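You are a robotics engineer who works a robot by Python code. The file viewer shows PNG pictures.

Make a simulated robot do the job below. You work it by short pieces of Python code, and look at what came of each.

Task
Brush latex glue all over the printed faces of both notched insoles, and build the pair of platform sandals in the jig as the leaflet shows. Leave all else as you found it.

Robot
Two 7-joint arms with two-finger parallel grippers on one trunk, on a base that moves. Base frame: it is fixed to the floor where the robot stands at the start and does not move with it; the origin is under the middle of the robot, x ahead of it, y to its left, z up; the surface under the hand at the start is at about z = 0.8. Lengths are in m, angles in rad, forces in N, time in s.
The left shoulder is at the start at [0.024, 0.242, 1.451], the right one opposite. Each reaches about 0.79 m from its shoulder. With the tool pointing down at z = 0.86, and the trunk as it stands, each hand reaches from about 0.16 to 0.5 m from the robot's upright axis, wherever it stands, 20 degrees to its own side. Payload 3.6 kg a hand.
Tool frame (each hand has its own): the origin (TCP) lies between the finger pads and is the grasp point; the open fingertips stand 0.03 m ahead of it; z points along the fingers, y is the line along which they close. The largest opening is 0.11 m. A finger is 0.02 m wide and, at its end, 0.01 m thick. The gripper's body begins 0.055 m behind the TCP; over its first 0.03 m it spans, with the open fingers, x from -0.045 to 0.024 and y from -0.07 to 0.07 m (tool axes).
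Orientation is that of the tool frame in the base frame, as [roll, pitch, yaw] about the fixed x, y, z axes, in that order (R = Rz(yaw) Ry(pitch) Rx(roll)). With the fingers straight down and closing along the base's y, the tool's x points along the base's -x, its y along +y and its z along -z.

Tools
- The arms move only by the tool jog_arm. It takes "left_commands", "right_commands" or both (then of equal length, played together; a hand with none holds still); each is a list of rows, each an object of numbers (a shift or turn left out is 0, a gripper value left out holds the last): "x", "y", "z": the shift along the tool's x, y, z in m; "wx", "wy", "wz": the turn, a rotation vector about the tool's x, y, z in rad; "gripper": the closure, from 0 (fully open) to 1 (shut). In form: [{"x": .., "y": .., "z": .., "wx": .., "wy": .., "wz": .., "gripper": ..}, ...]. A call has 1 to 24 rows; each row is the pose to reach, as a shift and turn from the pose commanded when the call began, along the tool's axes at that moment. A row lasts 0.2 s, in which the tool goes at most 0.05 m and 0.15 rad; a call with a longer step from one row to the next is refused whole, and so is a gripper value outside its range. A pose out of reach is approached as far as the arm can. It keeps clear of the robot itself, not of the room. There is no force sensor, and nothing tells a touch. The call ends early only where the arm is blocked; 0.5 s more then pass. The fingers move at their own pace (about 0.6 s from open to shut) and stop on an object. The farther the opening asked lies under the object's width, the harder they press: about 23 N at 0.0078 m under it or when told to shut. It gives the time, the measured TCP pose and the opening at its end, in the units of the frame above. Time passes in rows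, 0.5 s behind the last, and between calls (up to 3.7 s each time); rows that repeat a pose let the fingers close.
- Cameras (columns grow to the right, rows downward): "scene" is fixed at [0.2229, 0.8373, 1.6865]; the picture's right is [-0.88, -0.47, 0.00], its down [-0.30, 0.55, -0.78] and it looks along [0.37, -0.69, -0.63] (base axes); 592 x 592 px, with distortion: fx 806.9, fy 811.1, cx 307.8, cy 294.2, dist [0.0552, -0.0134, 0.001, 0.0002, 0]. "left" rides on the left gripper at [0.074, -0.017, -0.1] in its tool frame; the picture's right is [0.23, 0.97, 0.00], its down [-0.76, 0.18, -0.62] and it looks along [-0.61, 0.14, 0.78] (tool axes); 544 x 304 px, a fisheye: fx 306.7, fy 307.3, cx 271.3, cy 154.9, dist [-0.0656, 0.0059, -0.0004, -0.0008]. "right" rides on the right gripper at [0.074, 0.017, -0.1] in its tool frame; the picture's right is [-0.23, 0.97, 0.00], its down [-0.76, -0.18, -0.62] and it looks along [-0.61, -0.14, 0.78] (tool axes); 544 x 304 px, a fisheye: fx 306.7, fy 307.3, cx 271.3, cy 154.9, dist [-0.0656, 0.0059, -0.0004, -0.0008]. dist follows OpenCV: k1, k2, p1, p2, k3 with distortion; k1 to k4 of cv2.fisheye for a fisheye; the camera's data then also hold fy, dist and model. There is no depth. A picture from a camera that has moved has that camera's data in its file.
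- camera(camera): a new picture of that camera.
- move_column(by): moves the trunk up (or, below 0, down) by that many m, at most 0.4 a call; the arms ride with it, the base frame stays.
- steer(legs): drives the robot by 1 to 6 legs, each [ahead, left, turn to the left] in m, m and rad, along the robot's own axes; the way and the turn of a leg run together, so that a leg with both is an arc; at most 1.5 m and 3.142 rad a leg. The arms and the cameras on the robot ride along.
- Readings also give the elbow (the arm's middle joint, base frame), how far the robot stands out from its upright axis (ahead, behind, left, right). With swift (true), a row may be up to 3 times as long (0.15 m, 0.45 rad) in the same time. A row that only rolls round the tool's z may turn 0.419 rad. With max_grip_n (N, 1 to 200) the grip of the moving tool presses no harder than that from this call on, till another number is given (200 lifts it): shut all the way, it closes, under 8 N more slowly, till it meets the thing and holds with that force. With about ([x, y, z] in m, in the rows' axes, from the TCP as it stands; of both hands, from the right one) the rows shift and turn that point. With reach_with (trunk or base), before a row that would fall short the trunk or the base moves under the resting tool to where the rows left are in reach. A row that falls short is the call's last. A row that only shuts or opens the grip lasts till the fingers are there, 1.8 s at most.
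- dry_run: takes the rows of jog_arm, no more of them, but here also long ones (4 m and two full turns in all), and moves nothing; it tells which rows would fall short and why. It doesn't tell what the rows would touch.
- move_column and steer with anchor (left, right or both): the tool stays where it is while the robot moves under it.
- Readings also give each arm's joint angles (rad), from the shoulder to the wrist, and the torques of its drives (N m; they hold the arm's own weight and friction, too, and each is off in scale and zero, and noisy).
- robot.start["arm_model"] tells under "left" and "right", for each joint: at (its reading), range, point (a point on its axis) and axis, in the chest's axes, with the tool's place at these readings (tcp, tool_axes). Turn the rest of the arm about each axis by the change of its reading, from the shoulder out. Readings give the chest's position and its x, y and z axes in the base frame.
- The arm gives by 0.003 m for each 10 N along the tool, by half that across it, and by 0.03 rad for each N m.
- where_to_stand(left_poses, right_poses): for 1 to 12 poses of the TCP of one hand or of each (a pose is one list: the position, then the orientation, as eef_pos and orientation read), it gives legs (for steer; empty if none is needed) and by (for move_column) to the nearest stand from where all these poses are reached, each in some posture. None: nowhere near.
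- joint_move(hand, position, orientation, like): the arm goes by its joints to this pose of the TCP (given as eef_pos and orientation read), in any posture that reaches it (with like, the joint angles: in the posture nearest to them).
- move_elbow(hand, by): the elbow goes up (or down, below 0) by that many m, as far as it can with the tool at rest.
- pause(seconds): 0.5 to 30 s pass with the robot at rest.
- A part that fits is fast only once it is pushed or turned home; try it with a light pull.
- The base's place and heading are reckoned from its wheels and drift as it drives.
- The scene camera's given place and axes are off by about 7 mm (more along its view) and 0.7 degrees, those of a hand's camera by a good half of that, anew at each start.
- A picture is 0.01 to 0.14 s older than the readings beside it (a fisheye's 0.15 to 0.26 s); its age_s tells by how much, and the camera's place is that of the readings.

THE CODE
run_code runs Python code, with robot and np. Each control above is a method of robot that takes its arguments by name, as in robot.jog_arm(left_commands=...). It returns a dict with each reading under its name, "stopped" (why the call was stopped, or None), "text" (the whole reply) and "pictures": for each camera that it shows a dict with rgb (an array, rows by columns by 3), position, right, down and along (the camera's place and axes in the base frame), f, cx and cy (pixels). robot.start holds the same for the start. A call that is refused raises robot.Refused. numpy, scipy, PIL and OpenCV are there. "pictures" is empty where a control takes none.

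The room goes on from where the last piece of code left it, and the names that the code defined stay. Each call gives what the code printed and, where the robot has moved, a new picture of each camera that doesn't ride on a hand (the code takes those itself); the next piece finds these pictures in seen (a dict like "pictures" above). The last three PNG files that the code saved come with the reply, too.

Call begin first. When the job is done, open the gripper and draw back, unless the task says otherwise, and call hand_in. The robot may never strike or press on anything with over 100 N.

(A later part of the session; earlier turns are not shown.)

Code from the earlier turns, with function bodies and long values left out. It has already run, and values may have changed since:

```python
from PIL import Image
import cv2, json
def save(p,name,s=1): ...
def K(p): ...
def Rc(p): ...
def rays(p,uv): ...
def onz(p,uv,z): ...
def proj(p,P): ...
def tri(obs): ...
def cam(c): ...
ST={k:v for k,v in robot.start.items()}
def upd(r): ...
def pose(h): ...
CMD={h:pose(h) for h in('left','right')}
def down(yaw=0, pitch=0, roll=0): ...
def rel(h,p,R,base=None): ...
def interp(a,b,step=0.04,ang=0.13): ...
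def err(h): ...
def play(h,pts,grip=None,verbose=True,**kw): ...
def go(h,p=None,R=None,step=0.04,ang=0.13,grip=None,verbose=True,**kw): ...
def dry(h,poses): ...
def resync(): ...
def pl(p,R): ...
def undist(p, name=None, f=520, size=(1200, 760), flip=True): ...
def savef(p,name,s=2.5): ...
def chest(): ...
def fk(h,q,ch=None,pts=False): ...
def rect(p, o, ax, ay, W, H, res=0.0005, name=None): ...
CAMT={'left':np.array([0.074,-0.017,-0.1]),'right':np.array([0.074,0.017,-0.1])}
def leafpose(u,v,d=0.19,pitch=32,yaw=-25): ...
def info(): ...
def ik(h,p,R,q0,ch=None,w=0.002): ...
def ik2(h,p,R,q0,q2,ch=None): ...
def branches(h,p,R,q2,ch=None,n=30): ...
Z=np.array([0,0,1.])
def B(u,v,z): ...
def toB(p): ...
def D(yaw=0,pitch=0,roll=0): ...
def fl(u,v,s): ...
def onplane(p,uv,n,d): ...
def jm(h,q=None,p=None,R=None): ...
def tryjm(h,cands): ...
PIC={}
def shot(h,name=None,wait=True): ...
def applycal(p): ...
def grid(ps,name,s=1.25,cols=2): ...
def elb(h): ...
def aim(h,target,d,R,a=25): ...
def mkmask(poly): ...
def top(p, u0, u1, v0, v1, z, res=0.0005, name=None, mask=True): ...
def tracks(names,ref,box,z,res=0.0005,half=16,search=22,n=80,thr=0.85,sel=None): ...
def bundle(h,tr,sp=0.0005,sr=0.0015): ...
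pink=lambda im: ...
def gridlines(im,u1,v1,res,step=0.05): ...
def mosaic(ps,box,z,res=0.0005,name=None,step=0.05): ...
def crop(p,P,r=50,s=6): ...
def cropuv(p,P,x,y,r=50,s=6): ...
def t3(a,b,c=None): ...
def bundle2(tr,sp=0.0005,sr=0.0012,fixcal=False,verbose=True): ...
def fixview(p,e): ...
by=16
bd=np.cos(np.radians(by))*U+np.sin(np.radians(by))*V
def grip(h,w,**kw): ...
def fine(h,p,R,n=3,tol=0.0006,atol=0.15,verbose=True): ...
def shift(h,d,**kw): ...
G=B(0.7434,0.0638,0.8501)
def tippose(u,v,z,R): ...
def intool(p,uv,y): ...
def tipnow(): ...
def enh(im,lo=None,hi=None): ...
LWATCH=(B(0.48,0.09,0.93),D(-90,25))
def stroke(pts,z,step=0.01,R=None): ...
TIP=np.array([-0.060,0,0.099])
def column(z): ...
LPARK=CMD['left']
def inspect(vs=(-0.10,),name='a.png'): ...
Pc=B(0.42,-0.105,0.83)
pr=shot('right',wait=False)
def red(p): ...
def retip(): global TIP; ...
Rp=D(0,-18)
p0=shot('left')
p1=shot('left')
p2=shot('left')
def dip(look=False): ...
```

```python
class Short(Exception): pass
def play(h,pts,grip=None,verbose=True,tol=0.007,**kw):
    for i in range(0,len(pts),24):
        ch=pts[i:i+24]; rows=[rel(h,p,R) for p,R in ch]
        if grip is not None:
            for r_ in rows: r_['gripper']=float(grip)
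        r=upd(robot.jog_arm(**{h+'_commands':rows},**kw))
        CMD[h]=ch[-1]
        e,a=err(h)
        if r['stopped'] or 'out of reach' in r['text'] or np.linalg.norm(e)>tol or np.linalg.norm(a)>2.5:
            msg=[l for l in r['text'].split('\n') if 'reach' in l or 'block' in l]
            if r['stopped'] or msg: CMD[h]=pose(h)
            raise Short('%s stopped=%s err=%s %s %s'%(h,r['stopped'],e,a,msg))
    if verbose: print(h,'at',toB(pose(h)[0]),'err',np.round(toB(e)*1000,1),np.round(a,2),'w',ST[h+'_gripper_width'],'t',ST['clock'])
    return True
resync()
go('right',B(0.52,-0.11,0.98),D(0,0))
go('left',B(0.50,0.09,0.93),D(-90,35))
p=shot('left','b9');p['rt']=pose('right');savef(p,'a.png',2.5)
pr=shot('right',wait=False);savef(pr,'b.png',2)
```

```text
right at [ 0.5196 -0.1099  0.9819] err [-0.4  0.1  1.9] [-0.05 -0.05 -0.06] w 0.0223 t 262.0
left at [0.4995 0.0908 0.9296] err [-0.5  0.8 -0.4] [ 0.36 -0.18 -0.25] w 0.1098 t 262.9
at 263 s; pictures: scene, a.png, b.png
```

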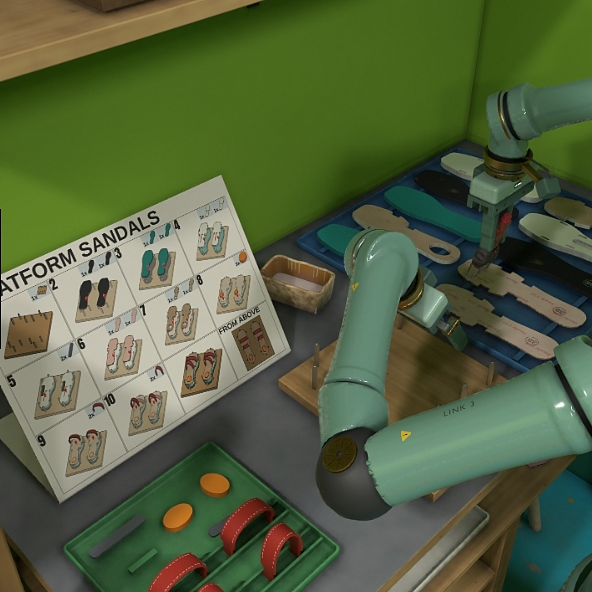

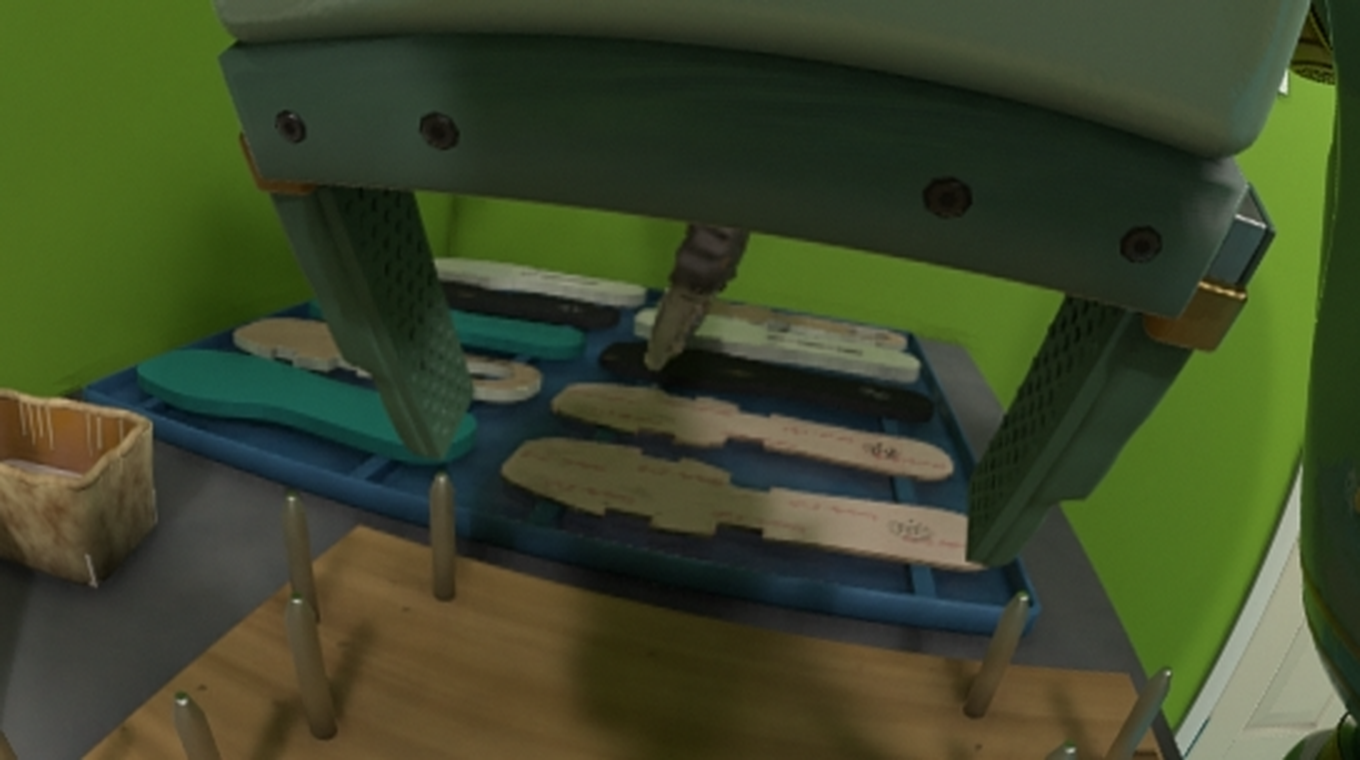

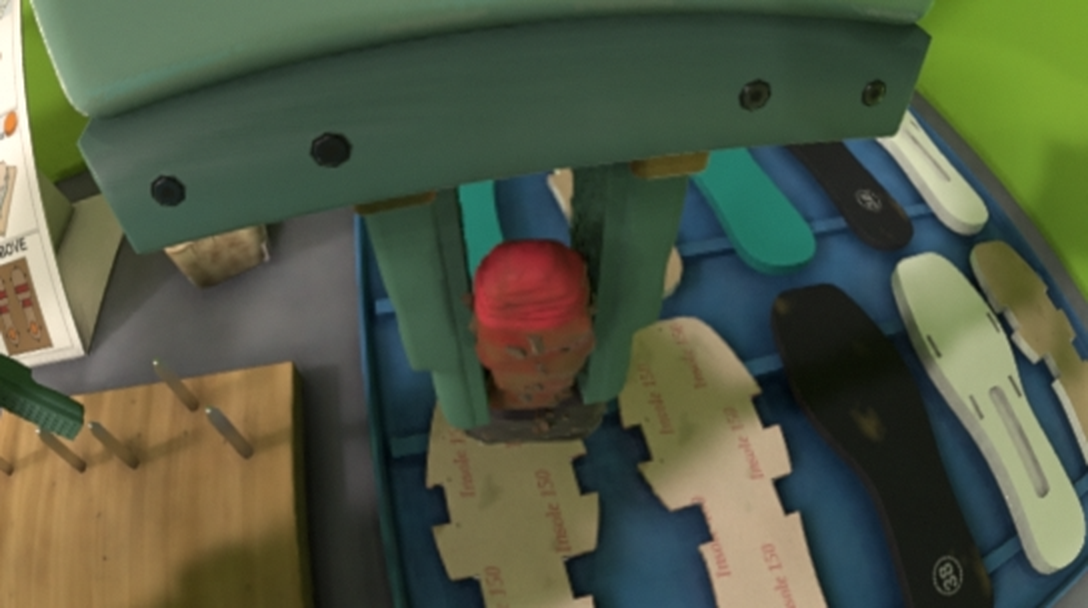

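```python
p=PIC['b9'];print(intool(p,fl(655,371,2.5),0.02),intool(p,fl(692,285,2.5),0.02),red(pr))
print('tub near-left foot',toB(onz(p,fl(92,584,2.5),0.8067)),'was 0.7214 0.0858')
print('tub feet from right cam',toB(onz(pr,[fl(203,286,2),fl(268,255,2)],0.8067)),'were (0.7214,0.0858),(0.7346,0.0313)')
TIP=intool(p,fl(655,371,2.5),0.02);TIP[1]=0
for pt in(30,36):
    R=D(by,pt);pp=B(0.812,0.081,0.809)-R.apply(TIP);print(pt,toB(pp),toB(pp+R.apply(CAMT['right'])),dry('right',[(pp+Z*0.07,R),(pp,R)])[:200])
for pt in(0,8):
    R=D(0,pt);print(pt,dry('right',[(tippose(0.385,-0.2,0.817,R),R),(tippose(0.38,-0.1,0.817,R),R)])[:200])
```

```text
[-0.0229  0.02    0.1072] [-0.0119  0.02    0.068 ] (np.float64(283.5891181988743), np.float64(155.65290806754223), 1599)
tub near-left foot [[0.7196 0.0841 0.8067]] was 0.7214 0.0858
tub feet from right cam [[0.7218 0.0761 0.8067]
 [0.7373 0.0264 0.8067]] were (0.7214,0.0858),(0.7346,0.0313)
30 [0.7414 0.0608 0.8904] [0.627  0.0456 0.94  ] every row is in reach
36 [0.7336 0.0585 0.8823] [0.6149 0.0422 0.9197] every row is in reach
0 every row is in reach
8 right hand would fall short: row 1, 2 (row 1: joint 4 at its end (1 is at the shoulder); short by 0.037 m and 0.017 rad; the last pose is in reach with the trunk moved by 0.05 m; with reach_with the r
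at 263 s; pictures: scene
```

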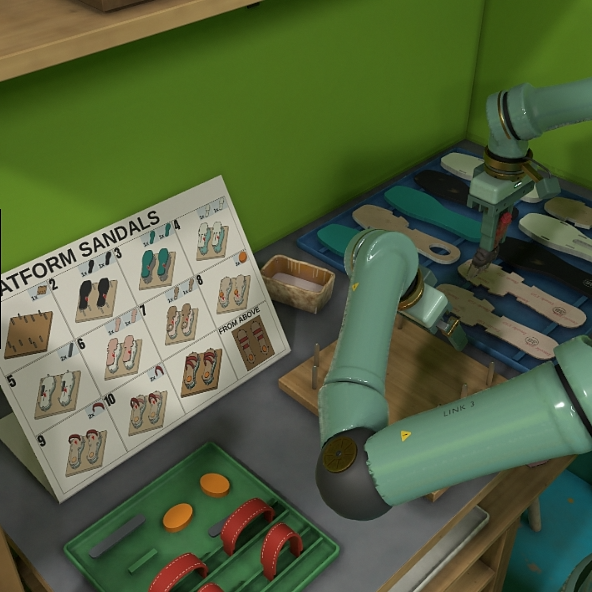

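```python
def dip(look=False):
    go('left',*LPARK,verbose=False)
    R=D(by,33);p=B(0.808,0.0775,0.809)-R.apply(TIP)
    go('right',B(0.62,-0.08,0.99),D(8,20),verbose=False)
    t=dry('right',[(p+Z*0.07,R),(p,R)])
    if not t.startswith('every'): raise Short(t)
    go('right',p+Z*0.07,R,verbose=False)
    go('right',p,R,step=0.015,verbose=False)
    print('dip tip',tipnow());upd(robot.pause(seconds=1.0))
    if look: a=crop(cam('scene'),G+Z*0.02,50,6)
    go('right',p+Z*0.07,R,step=0.02,verbose=False);upd(robot.pause(seconds=1.0))
    if look: Image.fromarray(np.hstack([a,crop(cam('scene'),G+Z*0.02,50,6)])).save('dip.png')
    go('right',B(0.60,-0.09,0.99),D(5,10),verbose=False)
def redp(): print('red',np.round(red(shot('right',wait=False)),1))
Rp=D(0,0)
dip(True)
stroke([(0.50,-0.200),(0.388,-0.200)],0.8168,step=0.007);redp()
go('left',*LWATCH,verbose=False)
inspect((-0.20,))
```

```text
dip tip [0.8089 0.0767 0.8077]
end tip [ 0.3907 -0.2014  0.8157] 0.0223
code52:6: RuntimeWarning: Mean of empty slice.
  f=p['rgb'].astype(float);m=(f[...,0]>120)&(f[...,0]>2.2*f[...,1]);m[:40]=0;m[:,:200]=0;m[:,340:]=0;y,x=np.nonzero(m);return x.mean(),y.mean(),len(x)
numpy/_core/_methods.py:144: RuntimeWarning: invalid value encountered in scalar divide
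  ret = ret.dtype.type(ret / rcount)
red [nan nan  0.]
at 290 s; pictures: scene, dip.png, a.png
```

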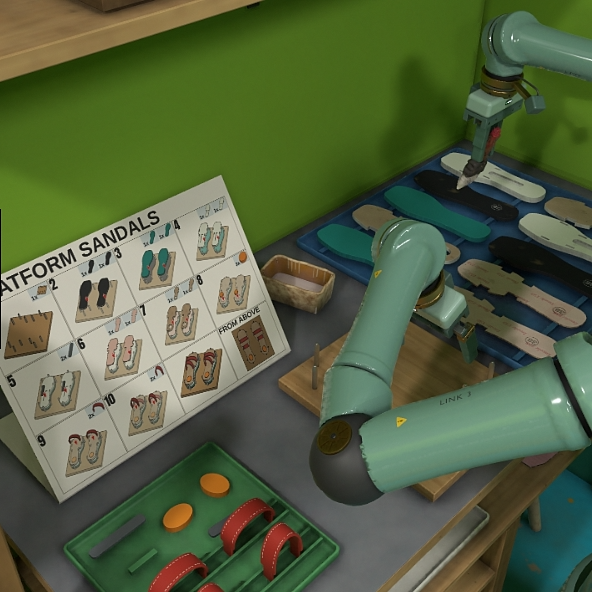

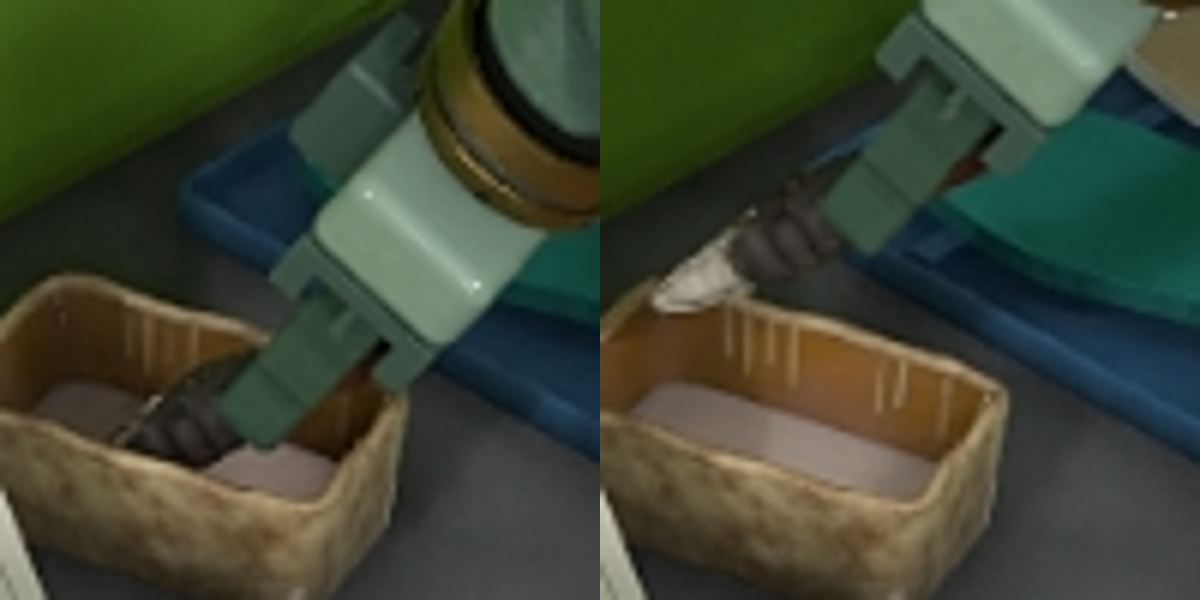

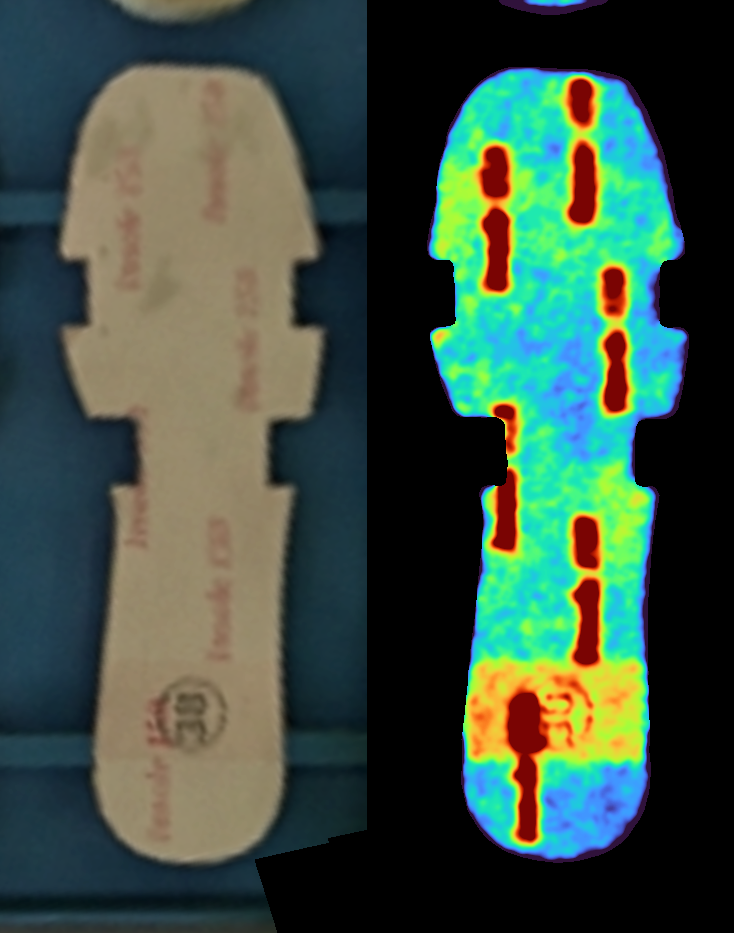

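```python
go('left',B(0.45,0.0,0.915),D(-90,25),verbose=False)
go('right',tippose(0.40,-0.2,0.835,Rp),Rp,verbose=False)
ims=[];Pc=B(0.44,-0.2,0.825)
for z in(0.819,0.816,0.8135):
    go('right',tippose(0.40,-0.2,z,Rp),Rp,step=0.005,verbose=False);p=shot('left');p['rt']=pose('right');print(tipnow());ims.append(p)
Image.fromarray(np.hstack([crop(p,Pc,65,4) for p in ims])).save('a.png')
```

```text
[ 0.4016 -0.1999  0.8176]
[ 0.4011 -0.2003  0.8146]
[ 0.4005 -0.2003  0.8136]
at 297 s; pictures: scene, a.png
```

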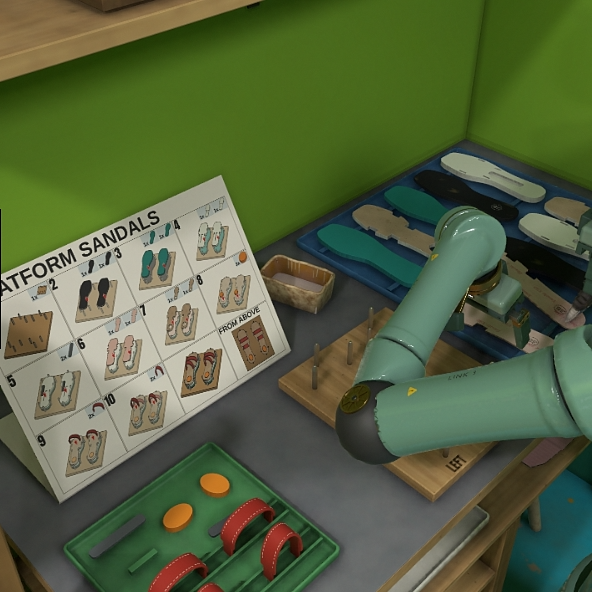

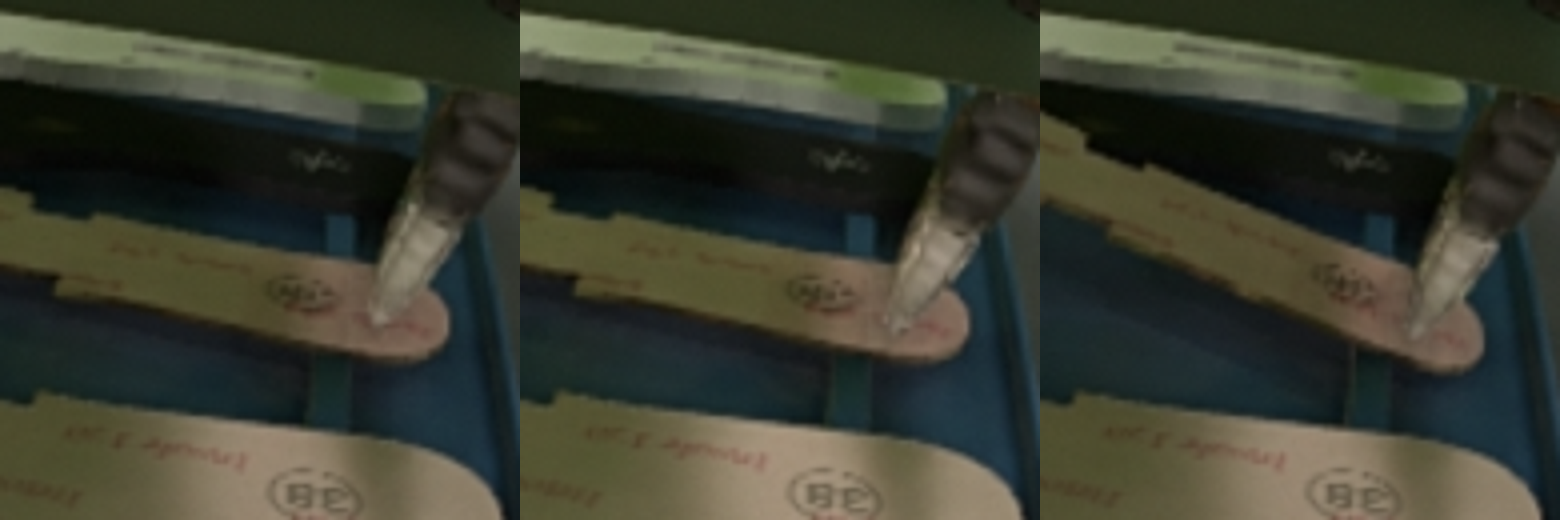

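```python
go('right',tippose(0.40,-0.2,0.822,Rp),Rp,step=0.002,verbose=False)
go('right',tippose(0.40,-0.2,0.84,Rp),Rp,verbose=False)
go('left',*LWATCH,verbose=False)
stroke([(0.50,-0.200),(0.418,-0.200)],0.8135,step=0.006)
inspect((-0.20,))
```

```text
end tip [ 0.418  -0.1984  0.8138] 0.0223
at 311 s; pictures: scene, a.png
```

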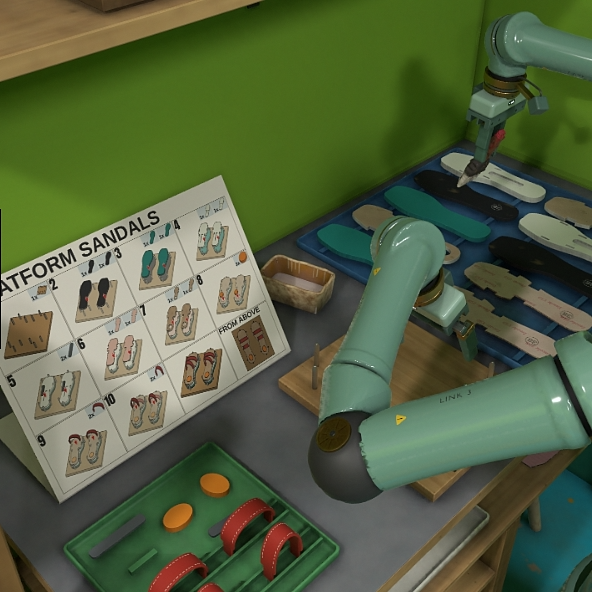

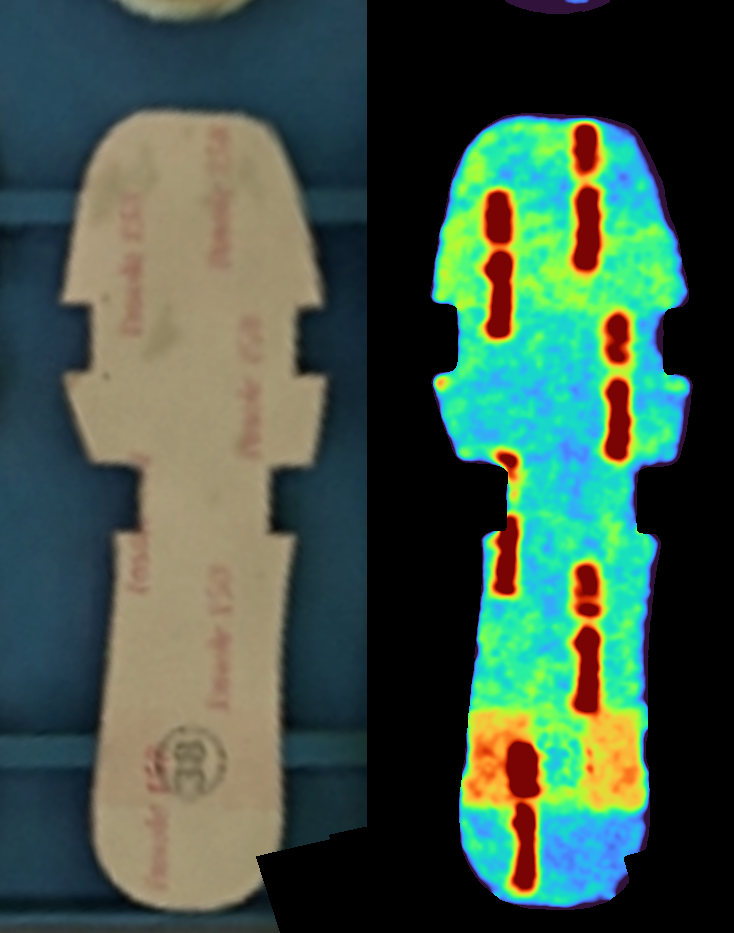

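```python
dip()
stroke([(0.44,-0.189),(0.385,-0.189)],0.8137,step=0.006)
stroke([(0.44,-0.213),(0.385,-0.213)],0.8137,step=0.006)
stroke([(0.598,-0.186),(0.53,-0.186),(0.49,-0.193),(0.43,-0.190)],0.8140,step=0.008)
go('left',*LWATCH,verbose=False)
inspect((-0.20,))
```

```text
dip tip [0.8089 0.0778 0.8086]
end tip [ 0.3863 -0.1886  0.8126] 0.0223
end tip [ 0.387  -0.2139  0.8128] 0.0223
end tip [ 0.4305 -0.1895  0.8137] 0.0223
at 352 s; pictures: scene, a.png
```

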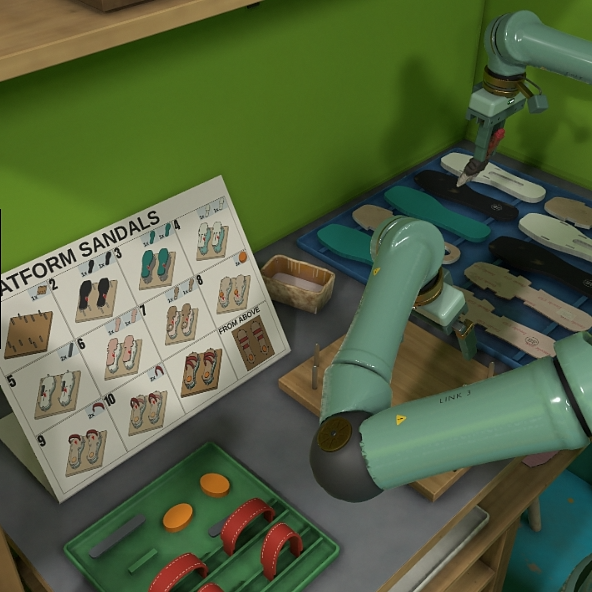

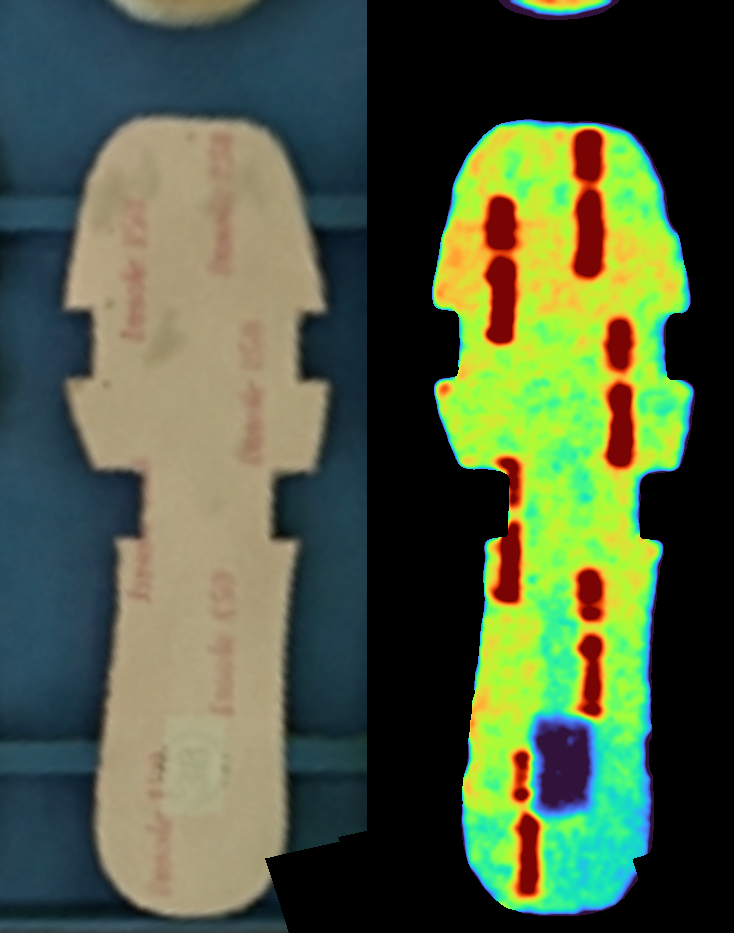

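```python
def insole_img(p,v,res=0.0005):
    im,ok=top(p,0.35,0.65,v-0.05,v+0.05,0.8154,res);f=im.astype(np.float32)
    m=((f[...,0]>f[...,2]*1.1)&(f[...,0]>50)).astype(np.uint8)
    n,l,st,_=cv2.connectedComponentsWithStats(m);m=(l==1+st[1:,4].argmax()).astype(np.float32)
    return f,m,ok
def fade(p,v,base='c7',name=None):
    fb,mb,okb=insole_img(PIC[base],v);f,m,ok=insole_img(p,v)
    Wm=np.eye(2,3,dtype=np.float32);Wm[1,2]=np.nonzero(m)[0].min()-np.nonzero(mb)[0].min()
    _,Wm=cv2.findTransformECC(cv2.GaussianBlur(mb,(0,0),3),cv2.GaussianBlur(m,(0,0),3),Wm,cv2.MOTION_EUCLIDEAN,(3,100,1e-6),ok.astype(np.uint8))
    w=lambda a: cv2.warpAffine(a,Wm,mb.shape[::-1],flags=cv2.INTER_LINEAR|cv2.WARP_INVERSE_MAP)
    f=w(f);mm=cv2.erode(((w(m)>0.5)&(mb>0.5)&okb).astype(np.uint8),np.ones((7,7)))>0
    def sm(a,s): return cv2.GaussianBlur(a*mm,(0,0),s)/(cv2.GaussianBlur(mm.astype(np.float32),(0,0),s)+1e-6)
    def hp(a): x=np.log((a[...,1]+1)/(a[...,0]+1)).astype(np.float32);return sm(x,2.5)-sm(x,12)
    a,b=hp(fb),hp(f);r0=np.nonzero(mb)[0].min();cm=np.nonzero(mb)[1];c0,c1=cm.min(),cm.max()
    out=np.full((8,3),np.nan)
    for i in range(8):
        for j,(ca,cb) in enumerate([(c0,c0+(c1-c0)*.39),(c0+(c1-c0)*.39,c0+(c1-c0)*.61),(c0+(c1-c0)*.61,c1)]):
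            s=np.zeros_like(mm);s[int(r0+i*59.6+3):int(r0+(i+1)*59.6-3),int(ca):int(cb)]=1;s&=mm
            if s.sum()>100 and a[s].std()>0.012: out[i,j]=1-np.polyfit(a[s],b[s],1)[0]
    return out,np.clip(f,0,255).astype(np.uint8)
print(np.round(np.hstack([fade(PIC['d0'],-0.1)[0],fade(PIC['insp10'],-0.1)[0],fade(PIC['insp20'],-0.2)[0]]),2))
```

```text
[[-0.11  0.06 -0.13  0.45  0.57  0.48  0.5   0.23  0.58]
 [ 0.09  0.17 -0.19  0.45  0.52  0.37  0.42  0.13  0.49]
 [ 0.04   nan  0.    0.53   nan  0.47  0.43   nan  0.5 ]
 [-0.     nan -0.04  0.36   nan  0.3   0.44   nan   nan]
 [-0.04 -0.05 -0.07  0.64  0.55  0.53  0.59  0.37  0.53]
 [  nan  0.23 -0.07   nan  0.64  0.56   nan  0.39  0.55]
 [ 0.06 -0.12   nan  0.47  0.39   nan  0.27  0.59   nan]
 [ 0.04 -0.22   nan  0.6   0.45   nan  0.57  0.54   nan]]
at 352 s; pictures: none, as the robot has not moved
```

```python
dip()
stroke([(0.60,-0.102),(0.47,-0.104)],0.8137,step=0.008)
Image.fromarray(crop(cam('scene'),B(0.47,-0.1,0.85),40,6)).save('b.png')
go('left',*LWATCH,verbose=False)
inspect((-0.10,))
print(np.round(fade(PIC['insp10'],-0.1)[0],2))
```

```text
dip tip [0.8071 0.0806 0.8082]
end tip [ 0.4708 -0.1049  0.814 ] 0.0223
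[[0.48 0.55 0.48]
 [0.57 0.6  0.48]
 [0.51  nan 0.53]
 [0.57  nan 0.46]
 [0.62 0.58 0.53]
 [ nan 0.63 0.55]
 [0.54 0.36  nan]
 [0.58 0.45  nan]]
at 377 s; pictures: scene, b.png, a.png
```

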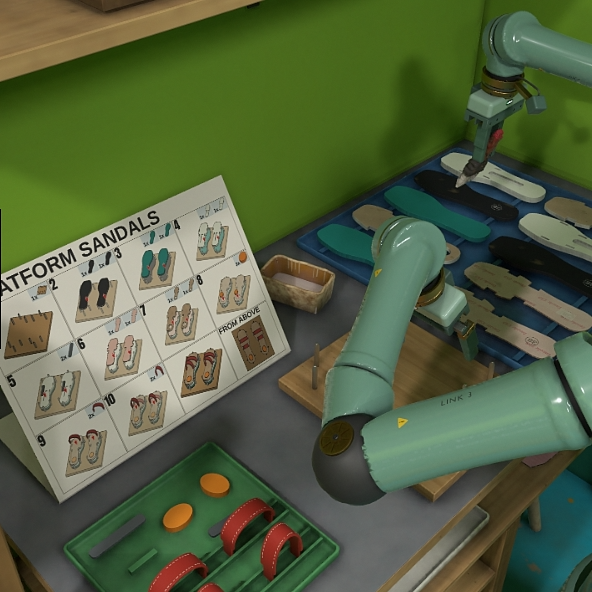

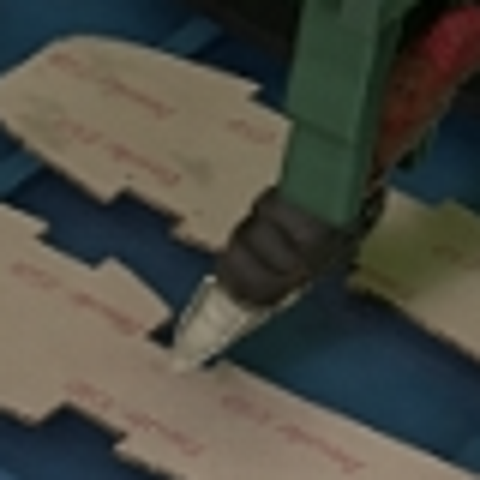

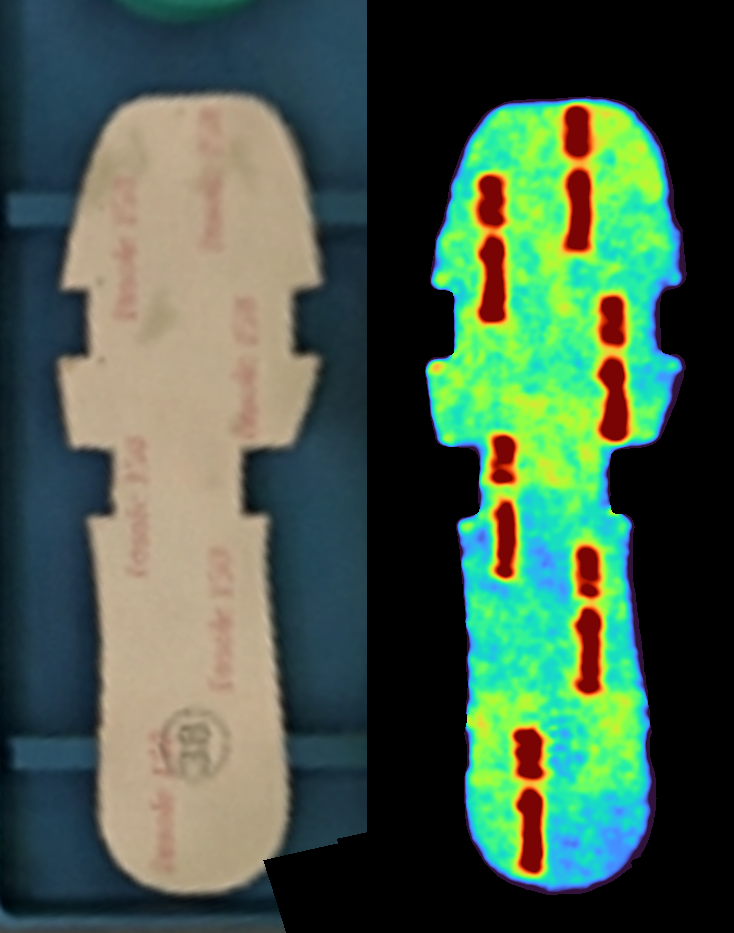

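```python
stroke([(0.598,-0.201),(0.44,-0.203)],0.8138,step=0.009)
stroke([(0.46,-0.103),(0.419,-0.103)],0.8138,step=0.009)
stroke([(0.45,-0.201),(0.385,-0.201)],0.8146,step=0.009)
Image.fromarray(crop(cam('scene'),B(0.42,-0.15,0.85),40,6)).save('b.png')
inspect((-0.10,-0.20))
print(np.round(np.hstack([fade(PIC['insp10'],-0.1)[0],fade(PIC['insp20'],-0.2)[0]]),2))
```

```text
end tip [ 0.4421 -0.202   0.8139] 0.0223
end tip [ 0.4198 -0.1032  0.8137] 0.0223
end tip [ 0.3855 -0.2013  0.8137] 0.0223
[[0.4  0.51 0.4  0.48 0.28 0.59]
 [0.53 0.56 0.47 0.44 0.24 0.58]
 [0.51  nan 0.53 0.5   nan 0.47]
 [0.47  nan 0.42 0.46  nan  nan]
 [0.64 0.51 0.51 0.57 0.37 0.5 ]
 [ nan 0.93 0.93  nan 0.48 0.6 ]
 [0.6  0.52  nan 0.29 0.63  nan]
 [0.57 0.47  nan 0.57 0.54  nan]]
at 400 s; pictures: scene, b.png, a.png
```

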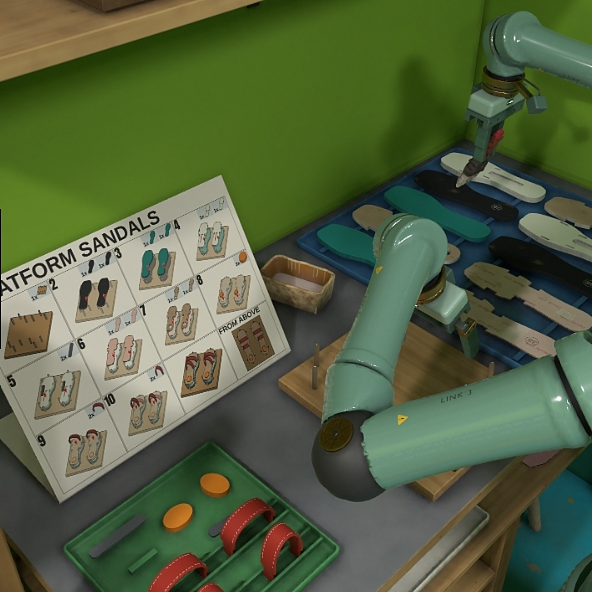

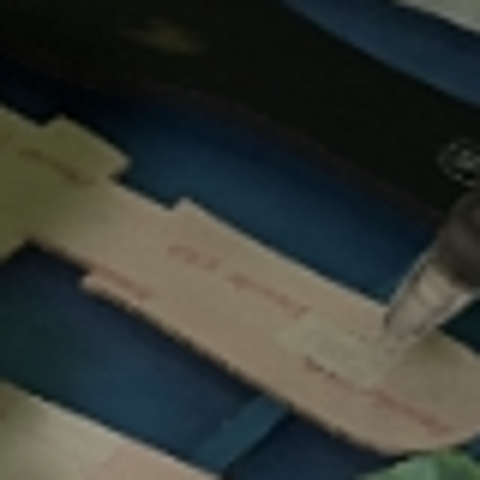

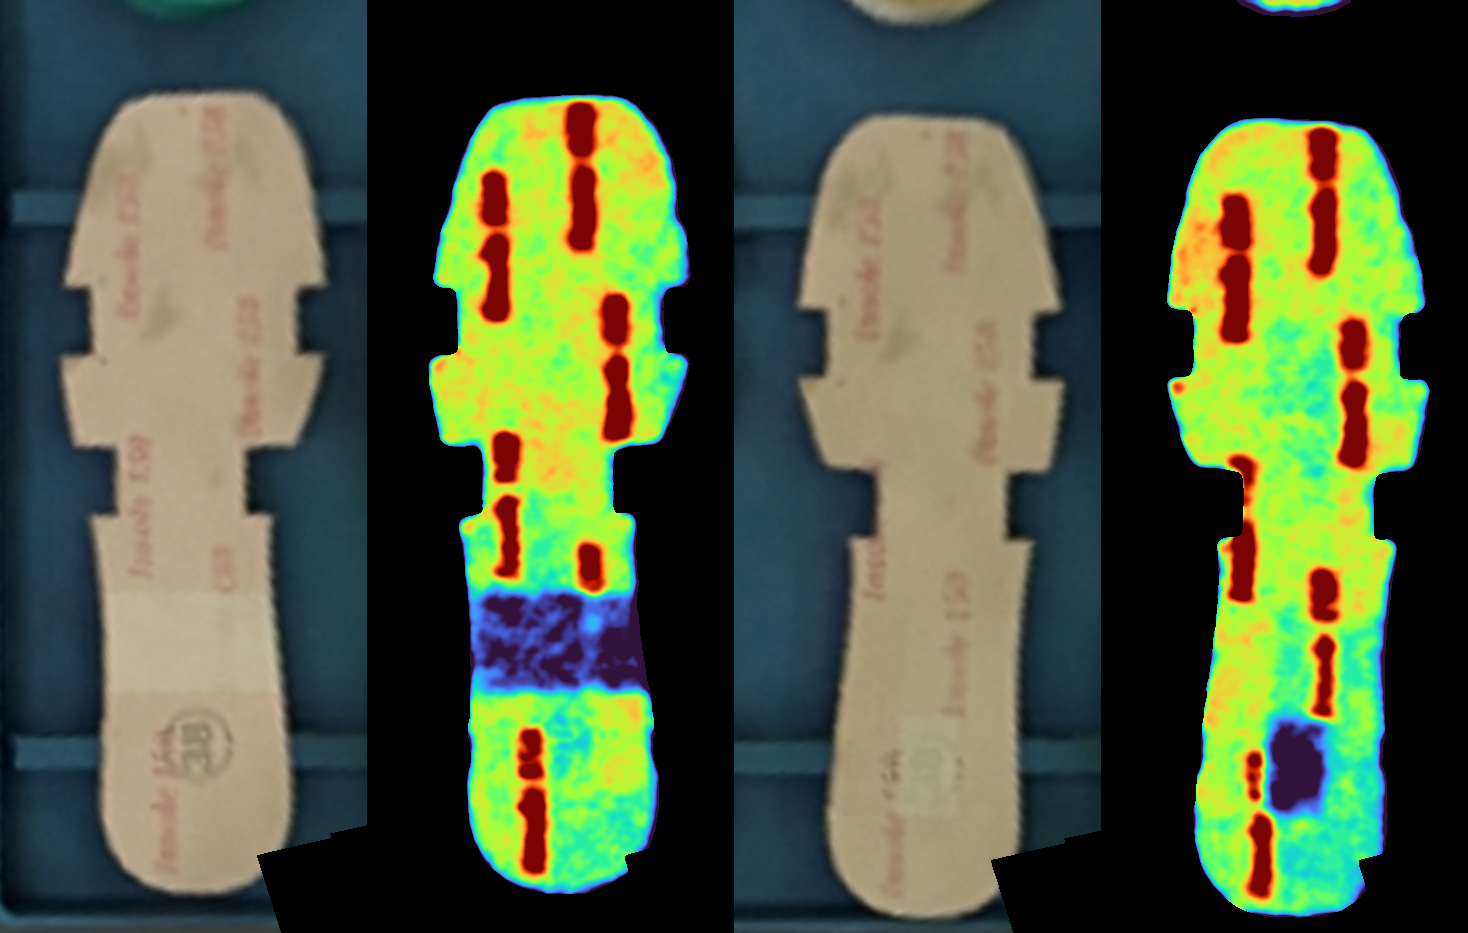

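```python
def stroke2(u0,u1,v,z,step=0.008):
    R=Rp
    go('right',tippose(u0+0.025,v,z+0.015,R),R,verbose=False)
    go('right',tippose(u0+0.02,v,z+0.004,R),R,step=0.006,verbose=False)
    path=interp(CMD['right'],(tippose(u0,v,z,R),R),0.005);path+=interp(path[-1],(tippose(u1,v,z,R),R),step)
    play('right',path,verbose=False);print('end tip',tipnow())
    go('right',tippose(u1,v,z+0.018,R),R,step=0.009,verbose=False)
for i in range(3): stroke2(0.475,0.42,-0.103,0.8138)
for i in range(2): stroke2(0.44,0.388,-0.201,0.8138)
Image.fromarray(crop(cam('scene'),B(0.42,-0.15,0.85),40,6)).save('b.png')
inspect((-0.10,-0.20))
```

```text
end tip [ 0.421  -0.1021  0.8133]
end tip [ 0.4216 -0.1021  0.8129]
end tip [ 0.4198 -0.1048  0.8131]
end tip [ 0.3896 -0.2009  0.8136]
end tip [ 0.3897 -0.2022  0.8127]
at 436 s; pictures: scene, b.png, a.png
```

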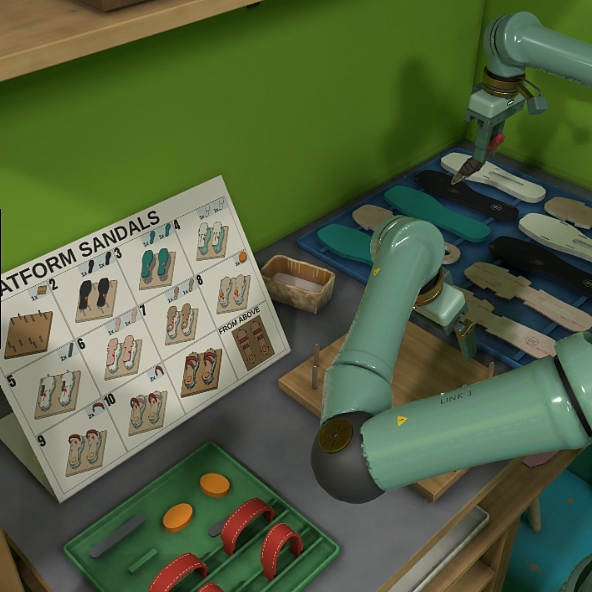

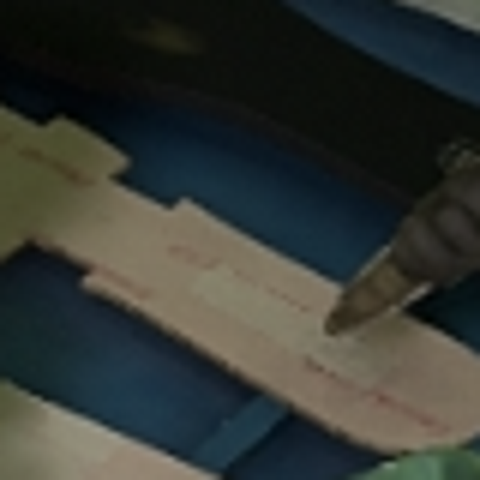

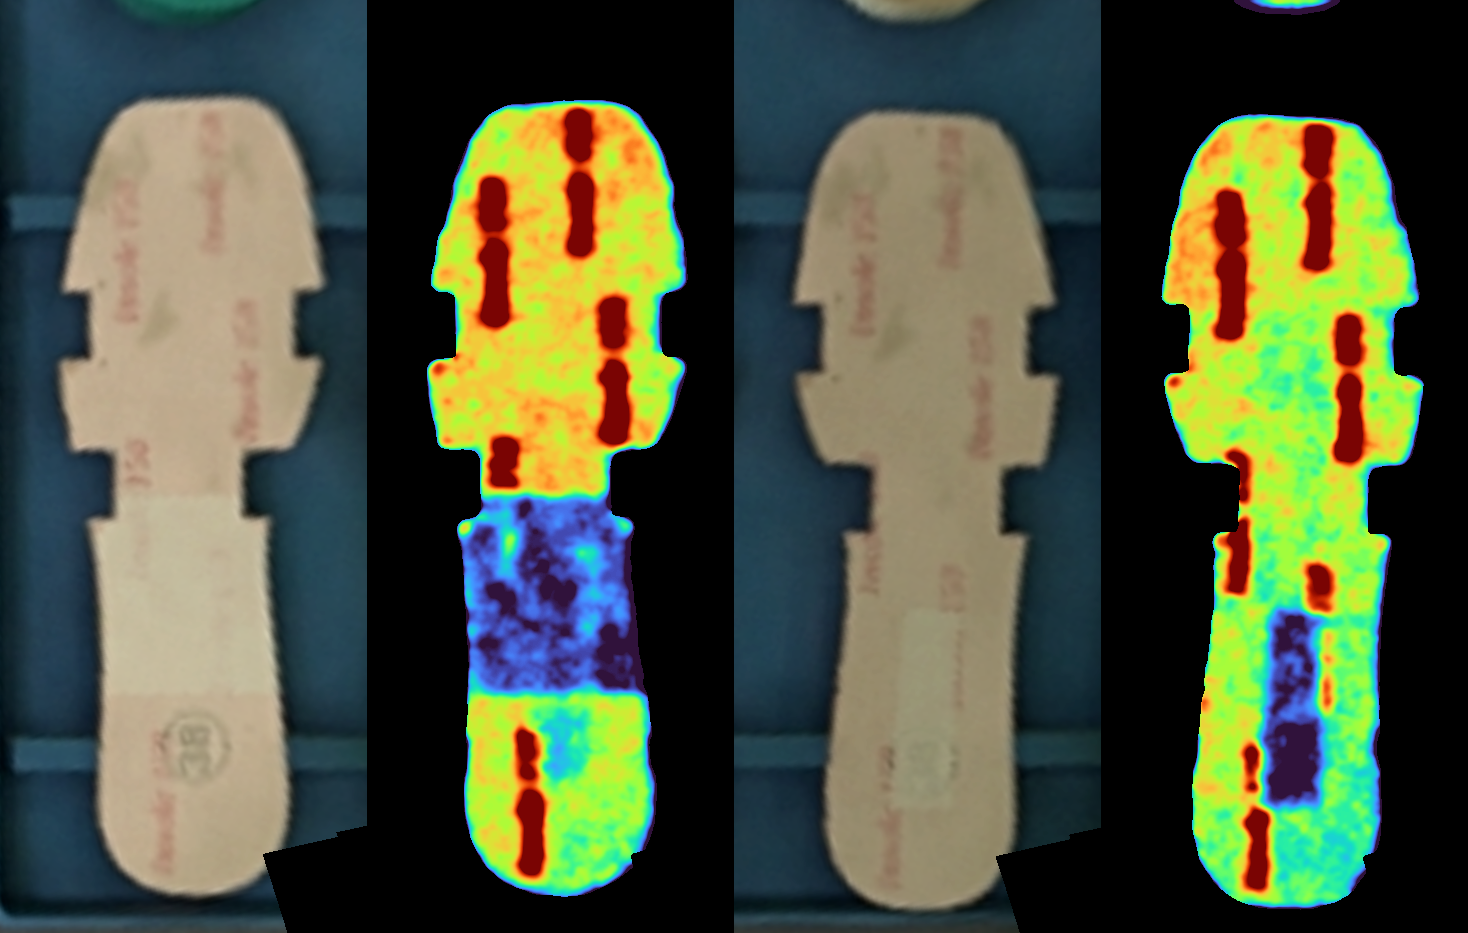

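```python
def redy(p):
    f=p['rgb'].astype(float);m=(f[...,0]>50)&(f[...,0]>2.3*f[...,1])&(f[...,2]>0.85*f[...,1]);m[:40]=0;m[:,:230]=0;m[:,330:]=0
    m=cv2.morphologyEx(m.astype(np.uint8),cv2.MORPH_OPEN,np.ones((3,3)));y,x=np.nonzero(m);return np.percentile(y,98),len(y)
print(redy(pr))
go('right',tippose(0.50,-0.15,0.84,Rp),Rp,verbose=False)
go('left',B(0.48,0.05,0.915),D(-90,25),verbose=False)
p=shot('left');p['rt']=pose('right');pr2=shot('right',wait=False);print(redy(pr2))
Pc=B(0.5,-0.15,0.85);im=crop(p,Pc,45,8).copy()
Image.fromarray(im).save('a.png');pt_=p
```

```text
(np.float64(181.0), 1710)
(np.float64(148.0), 908)
at 440 s; pictures: scene, a.png
```

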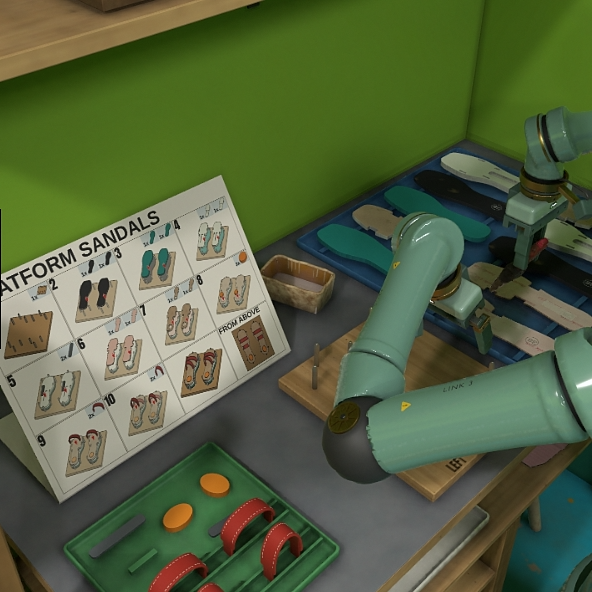

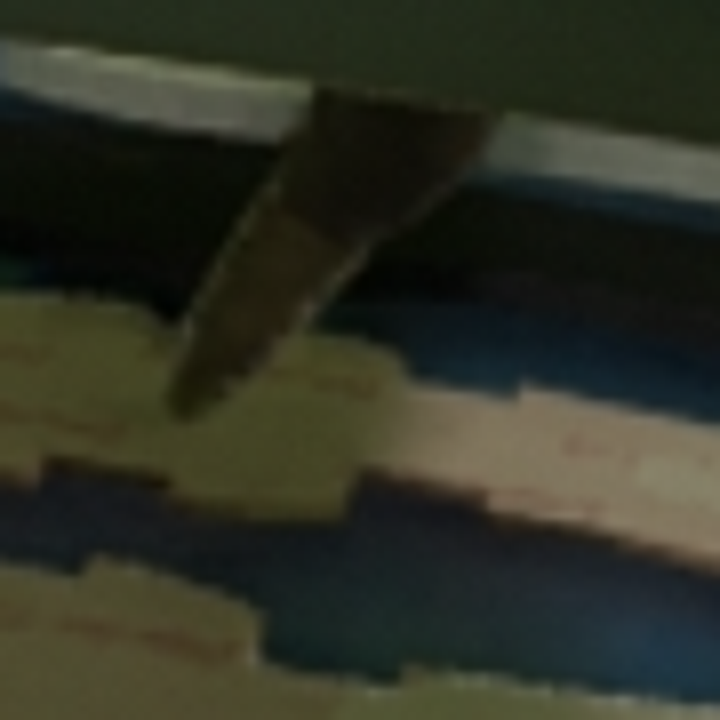

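```python
t2=intool(pt_,cropuv(pt_,Pc,182,422,45,8),0.02);print(t2,TIP,np.degrees(np.arctan2(-t2[0],t2[2]-0.02)),np.hypot(t2[0],t2[2]-0.02),np.hypot(TIP[0],TIP[2]-0.02))
savef(pr2,'a.png',1.5)
```

```text
[-0.0428  0.02    0.1029] [-0.0229  0.      0.1072] 27.336824532134827 0.09326817437278032 0.09018718869667972
at 440 s; pictures: a.png
```

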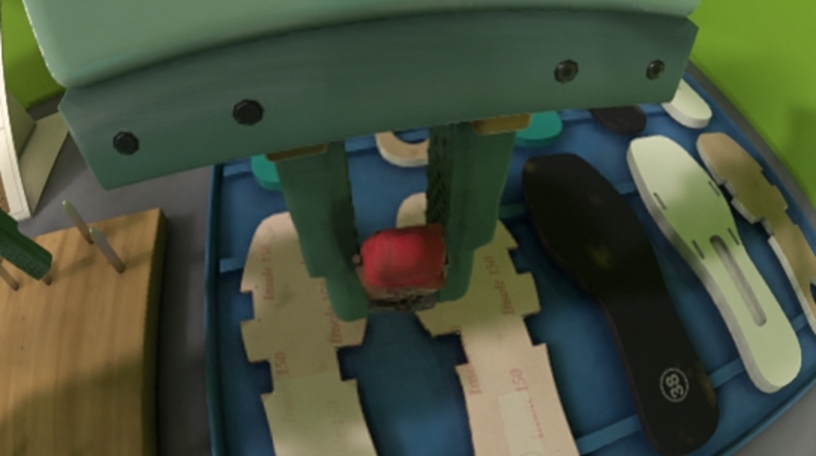

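```python
def retip():
    global TIP,BA
    y,n=redy(shot('right',wait=False));BA=14.7+(181-y)*0.38;a=np.radians(BA)
    TIP=np.array([-0.091*np.sin(a),0,0.02+0.091*np.cos(a)]);print('angle',round(BA,1),n)
def dip(look=False):
    go('left',*LPARK,verbose=False)
    R=D(by,max(26,48-BA));p=B(0.810,0.078,0.809)-R.apply(TIP)
    go('right',B(0.62,-0.08,0.99),D(8,20),verbose=False)
    t=dry('right',[(p+Z*0.07,R),(p,R)]);low=not t.startswith('every')
    if low:
        column(1.125);t=dry('right',[(p+Z*0.07,R),(p,R)])
        if not t.startswith('every'): raise Short(t)
    go('right',p+Z*0.07,R,verbose=False)
    go('right',p,R,step=0.015,verbose=False)
    print('dip tip',tipnow(),toB(p));upd(robot.pause(seconds=1.5))
    if look: a=crop(cam('scene'),G+Z*0.02,50,6)
    go('right',p+Z*0.07,R,step=0.02,verbose=False);upd(robot.pause(seconds=1.0))
    if look: Image.fromarray(np.hstack([a,crop(cam('scene'),G+Z*0.02,50,6)])).save('dip.png')
    go('right',B(0.60,-0.09,0.99),D(5,10),verbose=False)
    if low: column(1.185)
def slow(u0,u1,v0,v1=None,z0=0.8150,z1=0.8135,step=0.004,tilt=10):
    v1=v0 if v1 is None else v1
    retip();R=D(0,tilt-BA)
    go('right',tippose(u0,v0,z0+0.02,R),R,verbose=False)
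    go('right',tippose(u0,v0,z0+0.004,R),R,step=0.008,verbose=False)
    path=interp(CMD['right'],(tippose(u0,v0,z0,R),R),0.002);path+=interp(path[-1],(tippose(u1,v1,z1,R),R),step)
    play('right',path,verbose=False);print('end tip',tipnow())
    go('right',tippose(u1,v1,z1+0.02,R),R,step=0.007,verbose=False)
def inspect(vs=(-0.10,-0.20),name='a.png'):
    go('right',B(0.66,-0.30,1.0),D(0,5),verbose=False);go('left',*LWATCH,verbose=False)
    ims=[]
    for v in vs:
        go('left',B(0.475,v+0.085,1.05),D(-80,0),verbose=False);p=shot('left','insp%d'%round(-v*100))
        b=top(p,0.35,0.63,v-0.055,v+0.055,0.8154,0.0004)[0];ims+=[np.clip(b*1.2,0,255).astype(np.uint8),enh(b)]
    Image.fromarray(np.hstack(ims)).save(name)
    go('left',*LWATCH,verbose=False)
retip();dip(True)
slow(0.603,0.495,-0.101)
retip();inspect((-0.10,))
```

```text
angle 27.2 918
dip tip [0.8098 0.0769 0.8071] [0.7315 0.0555 0.8814]
angle 27.6 1143
end tip [ 0.4979 -0.0989  0.8141]
angle 43.2 981
at 471 s; pictures: scene, dip.png, a.png
```

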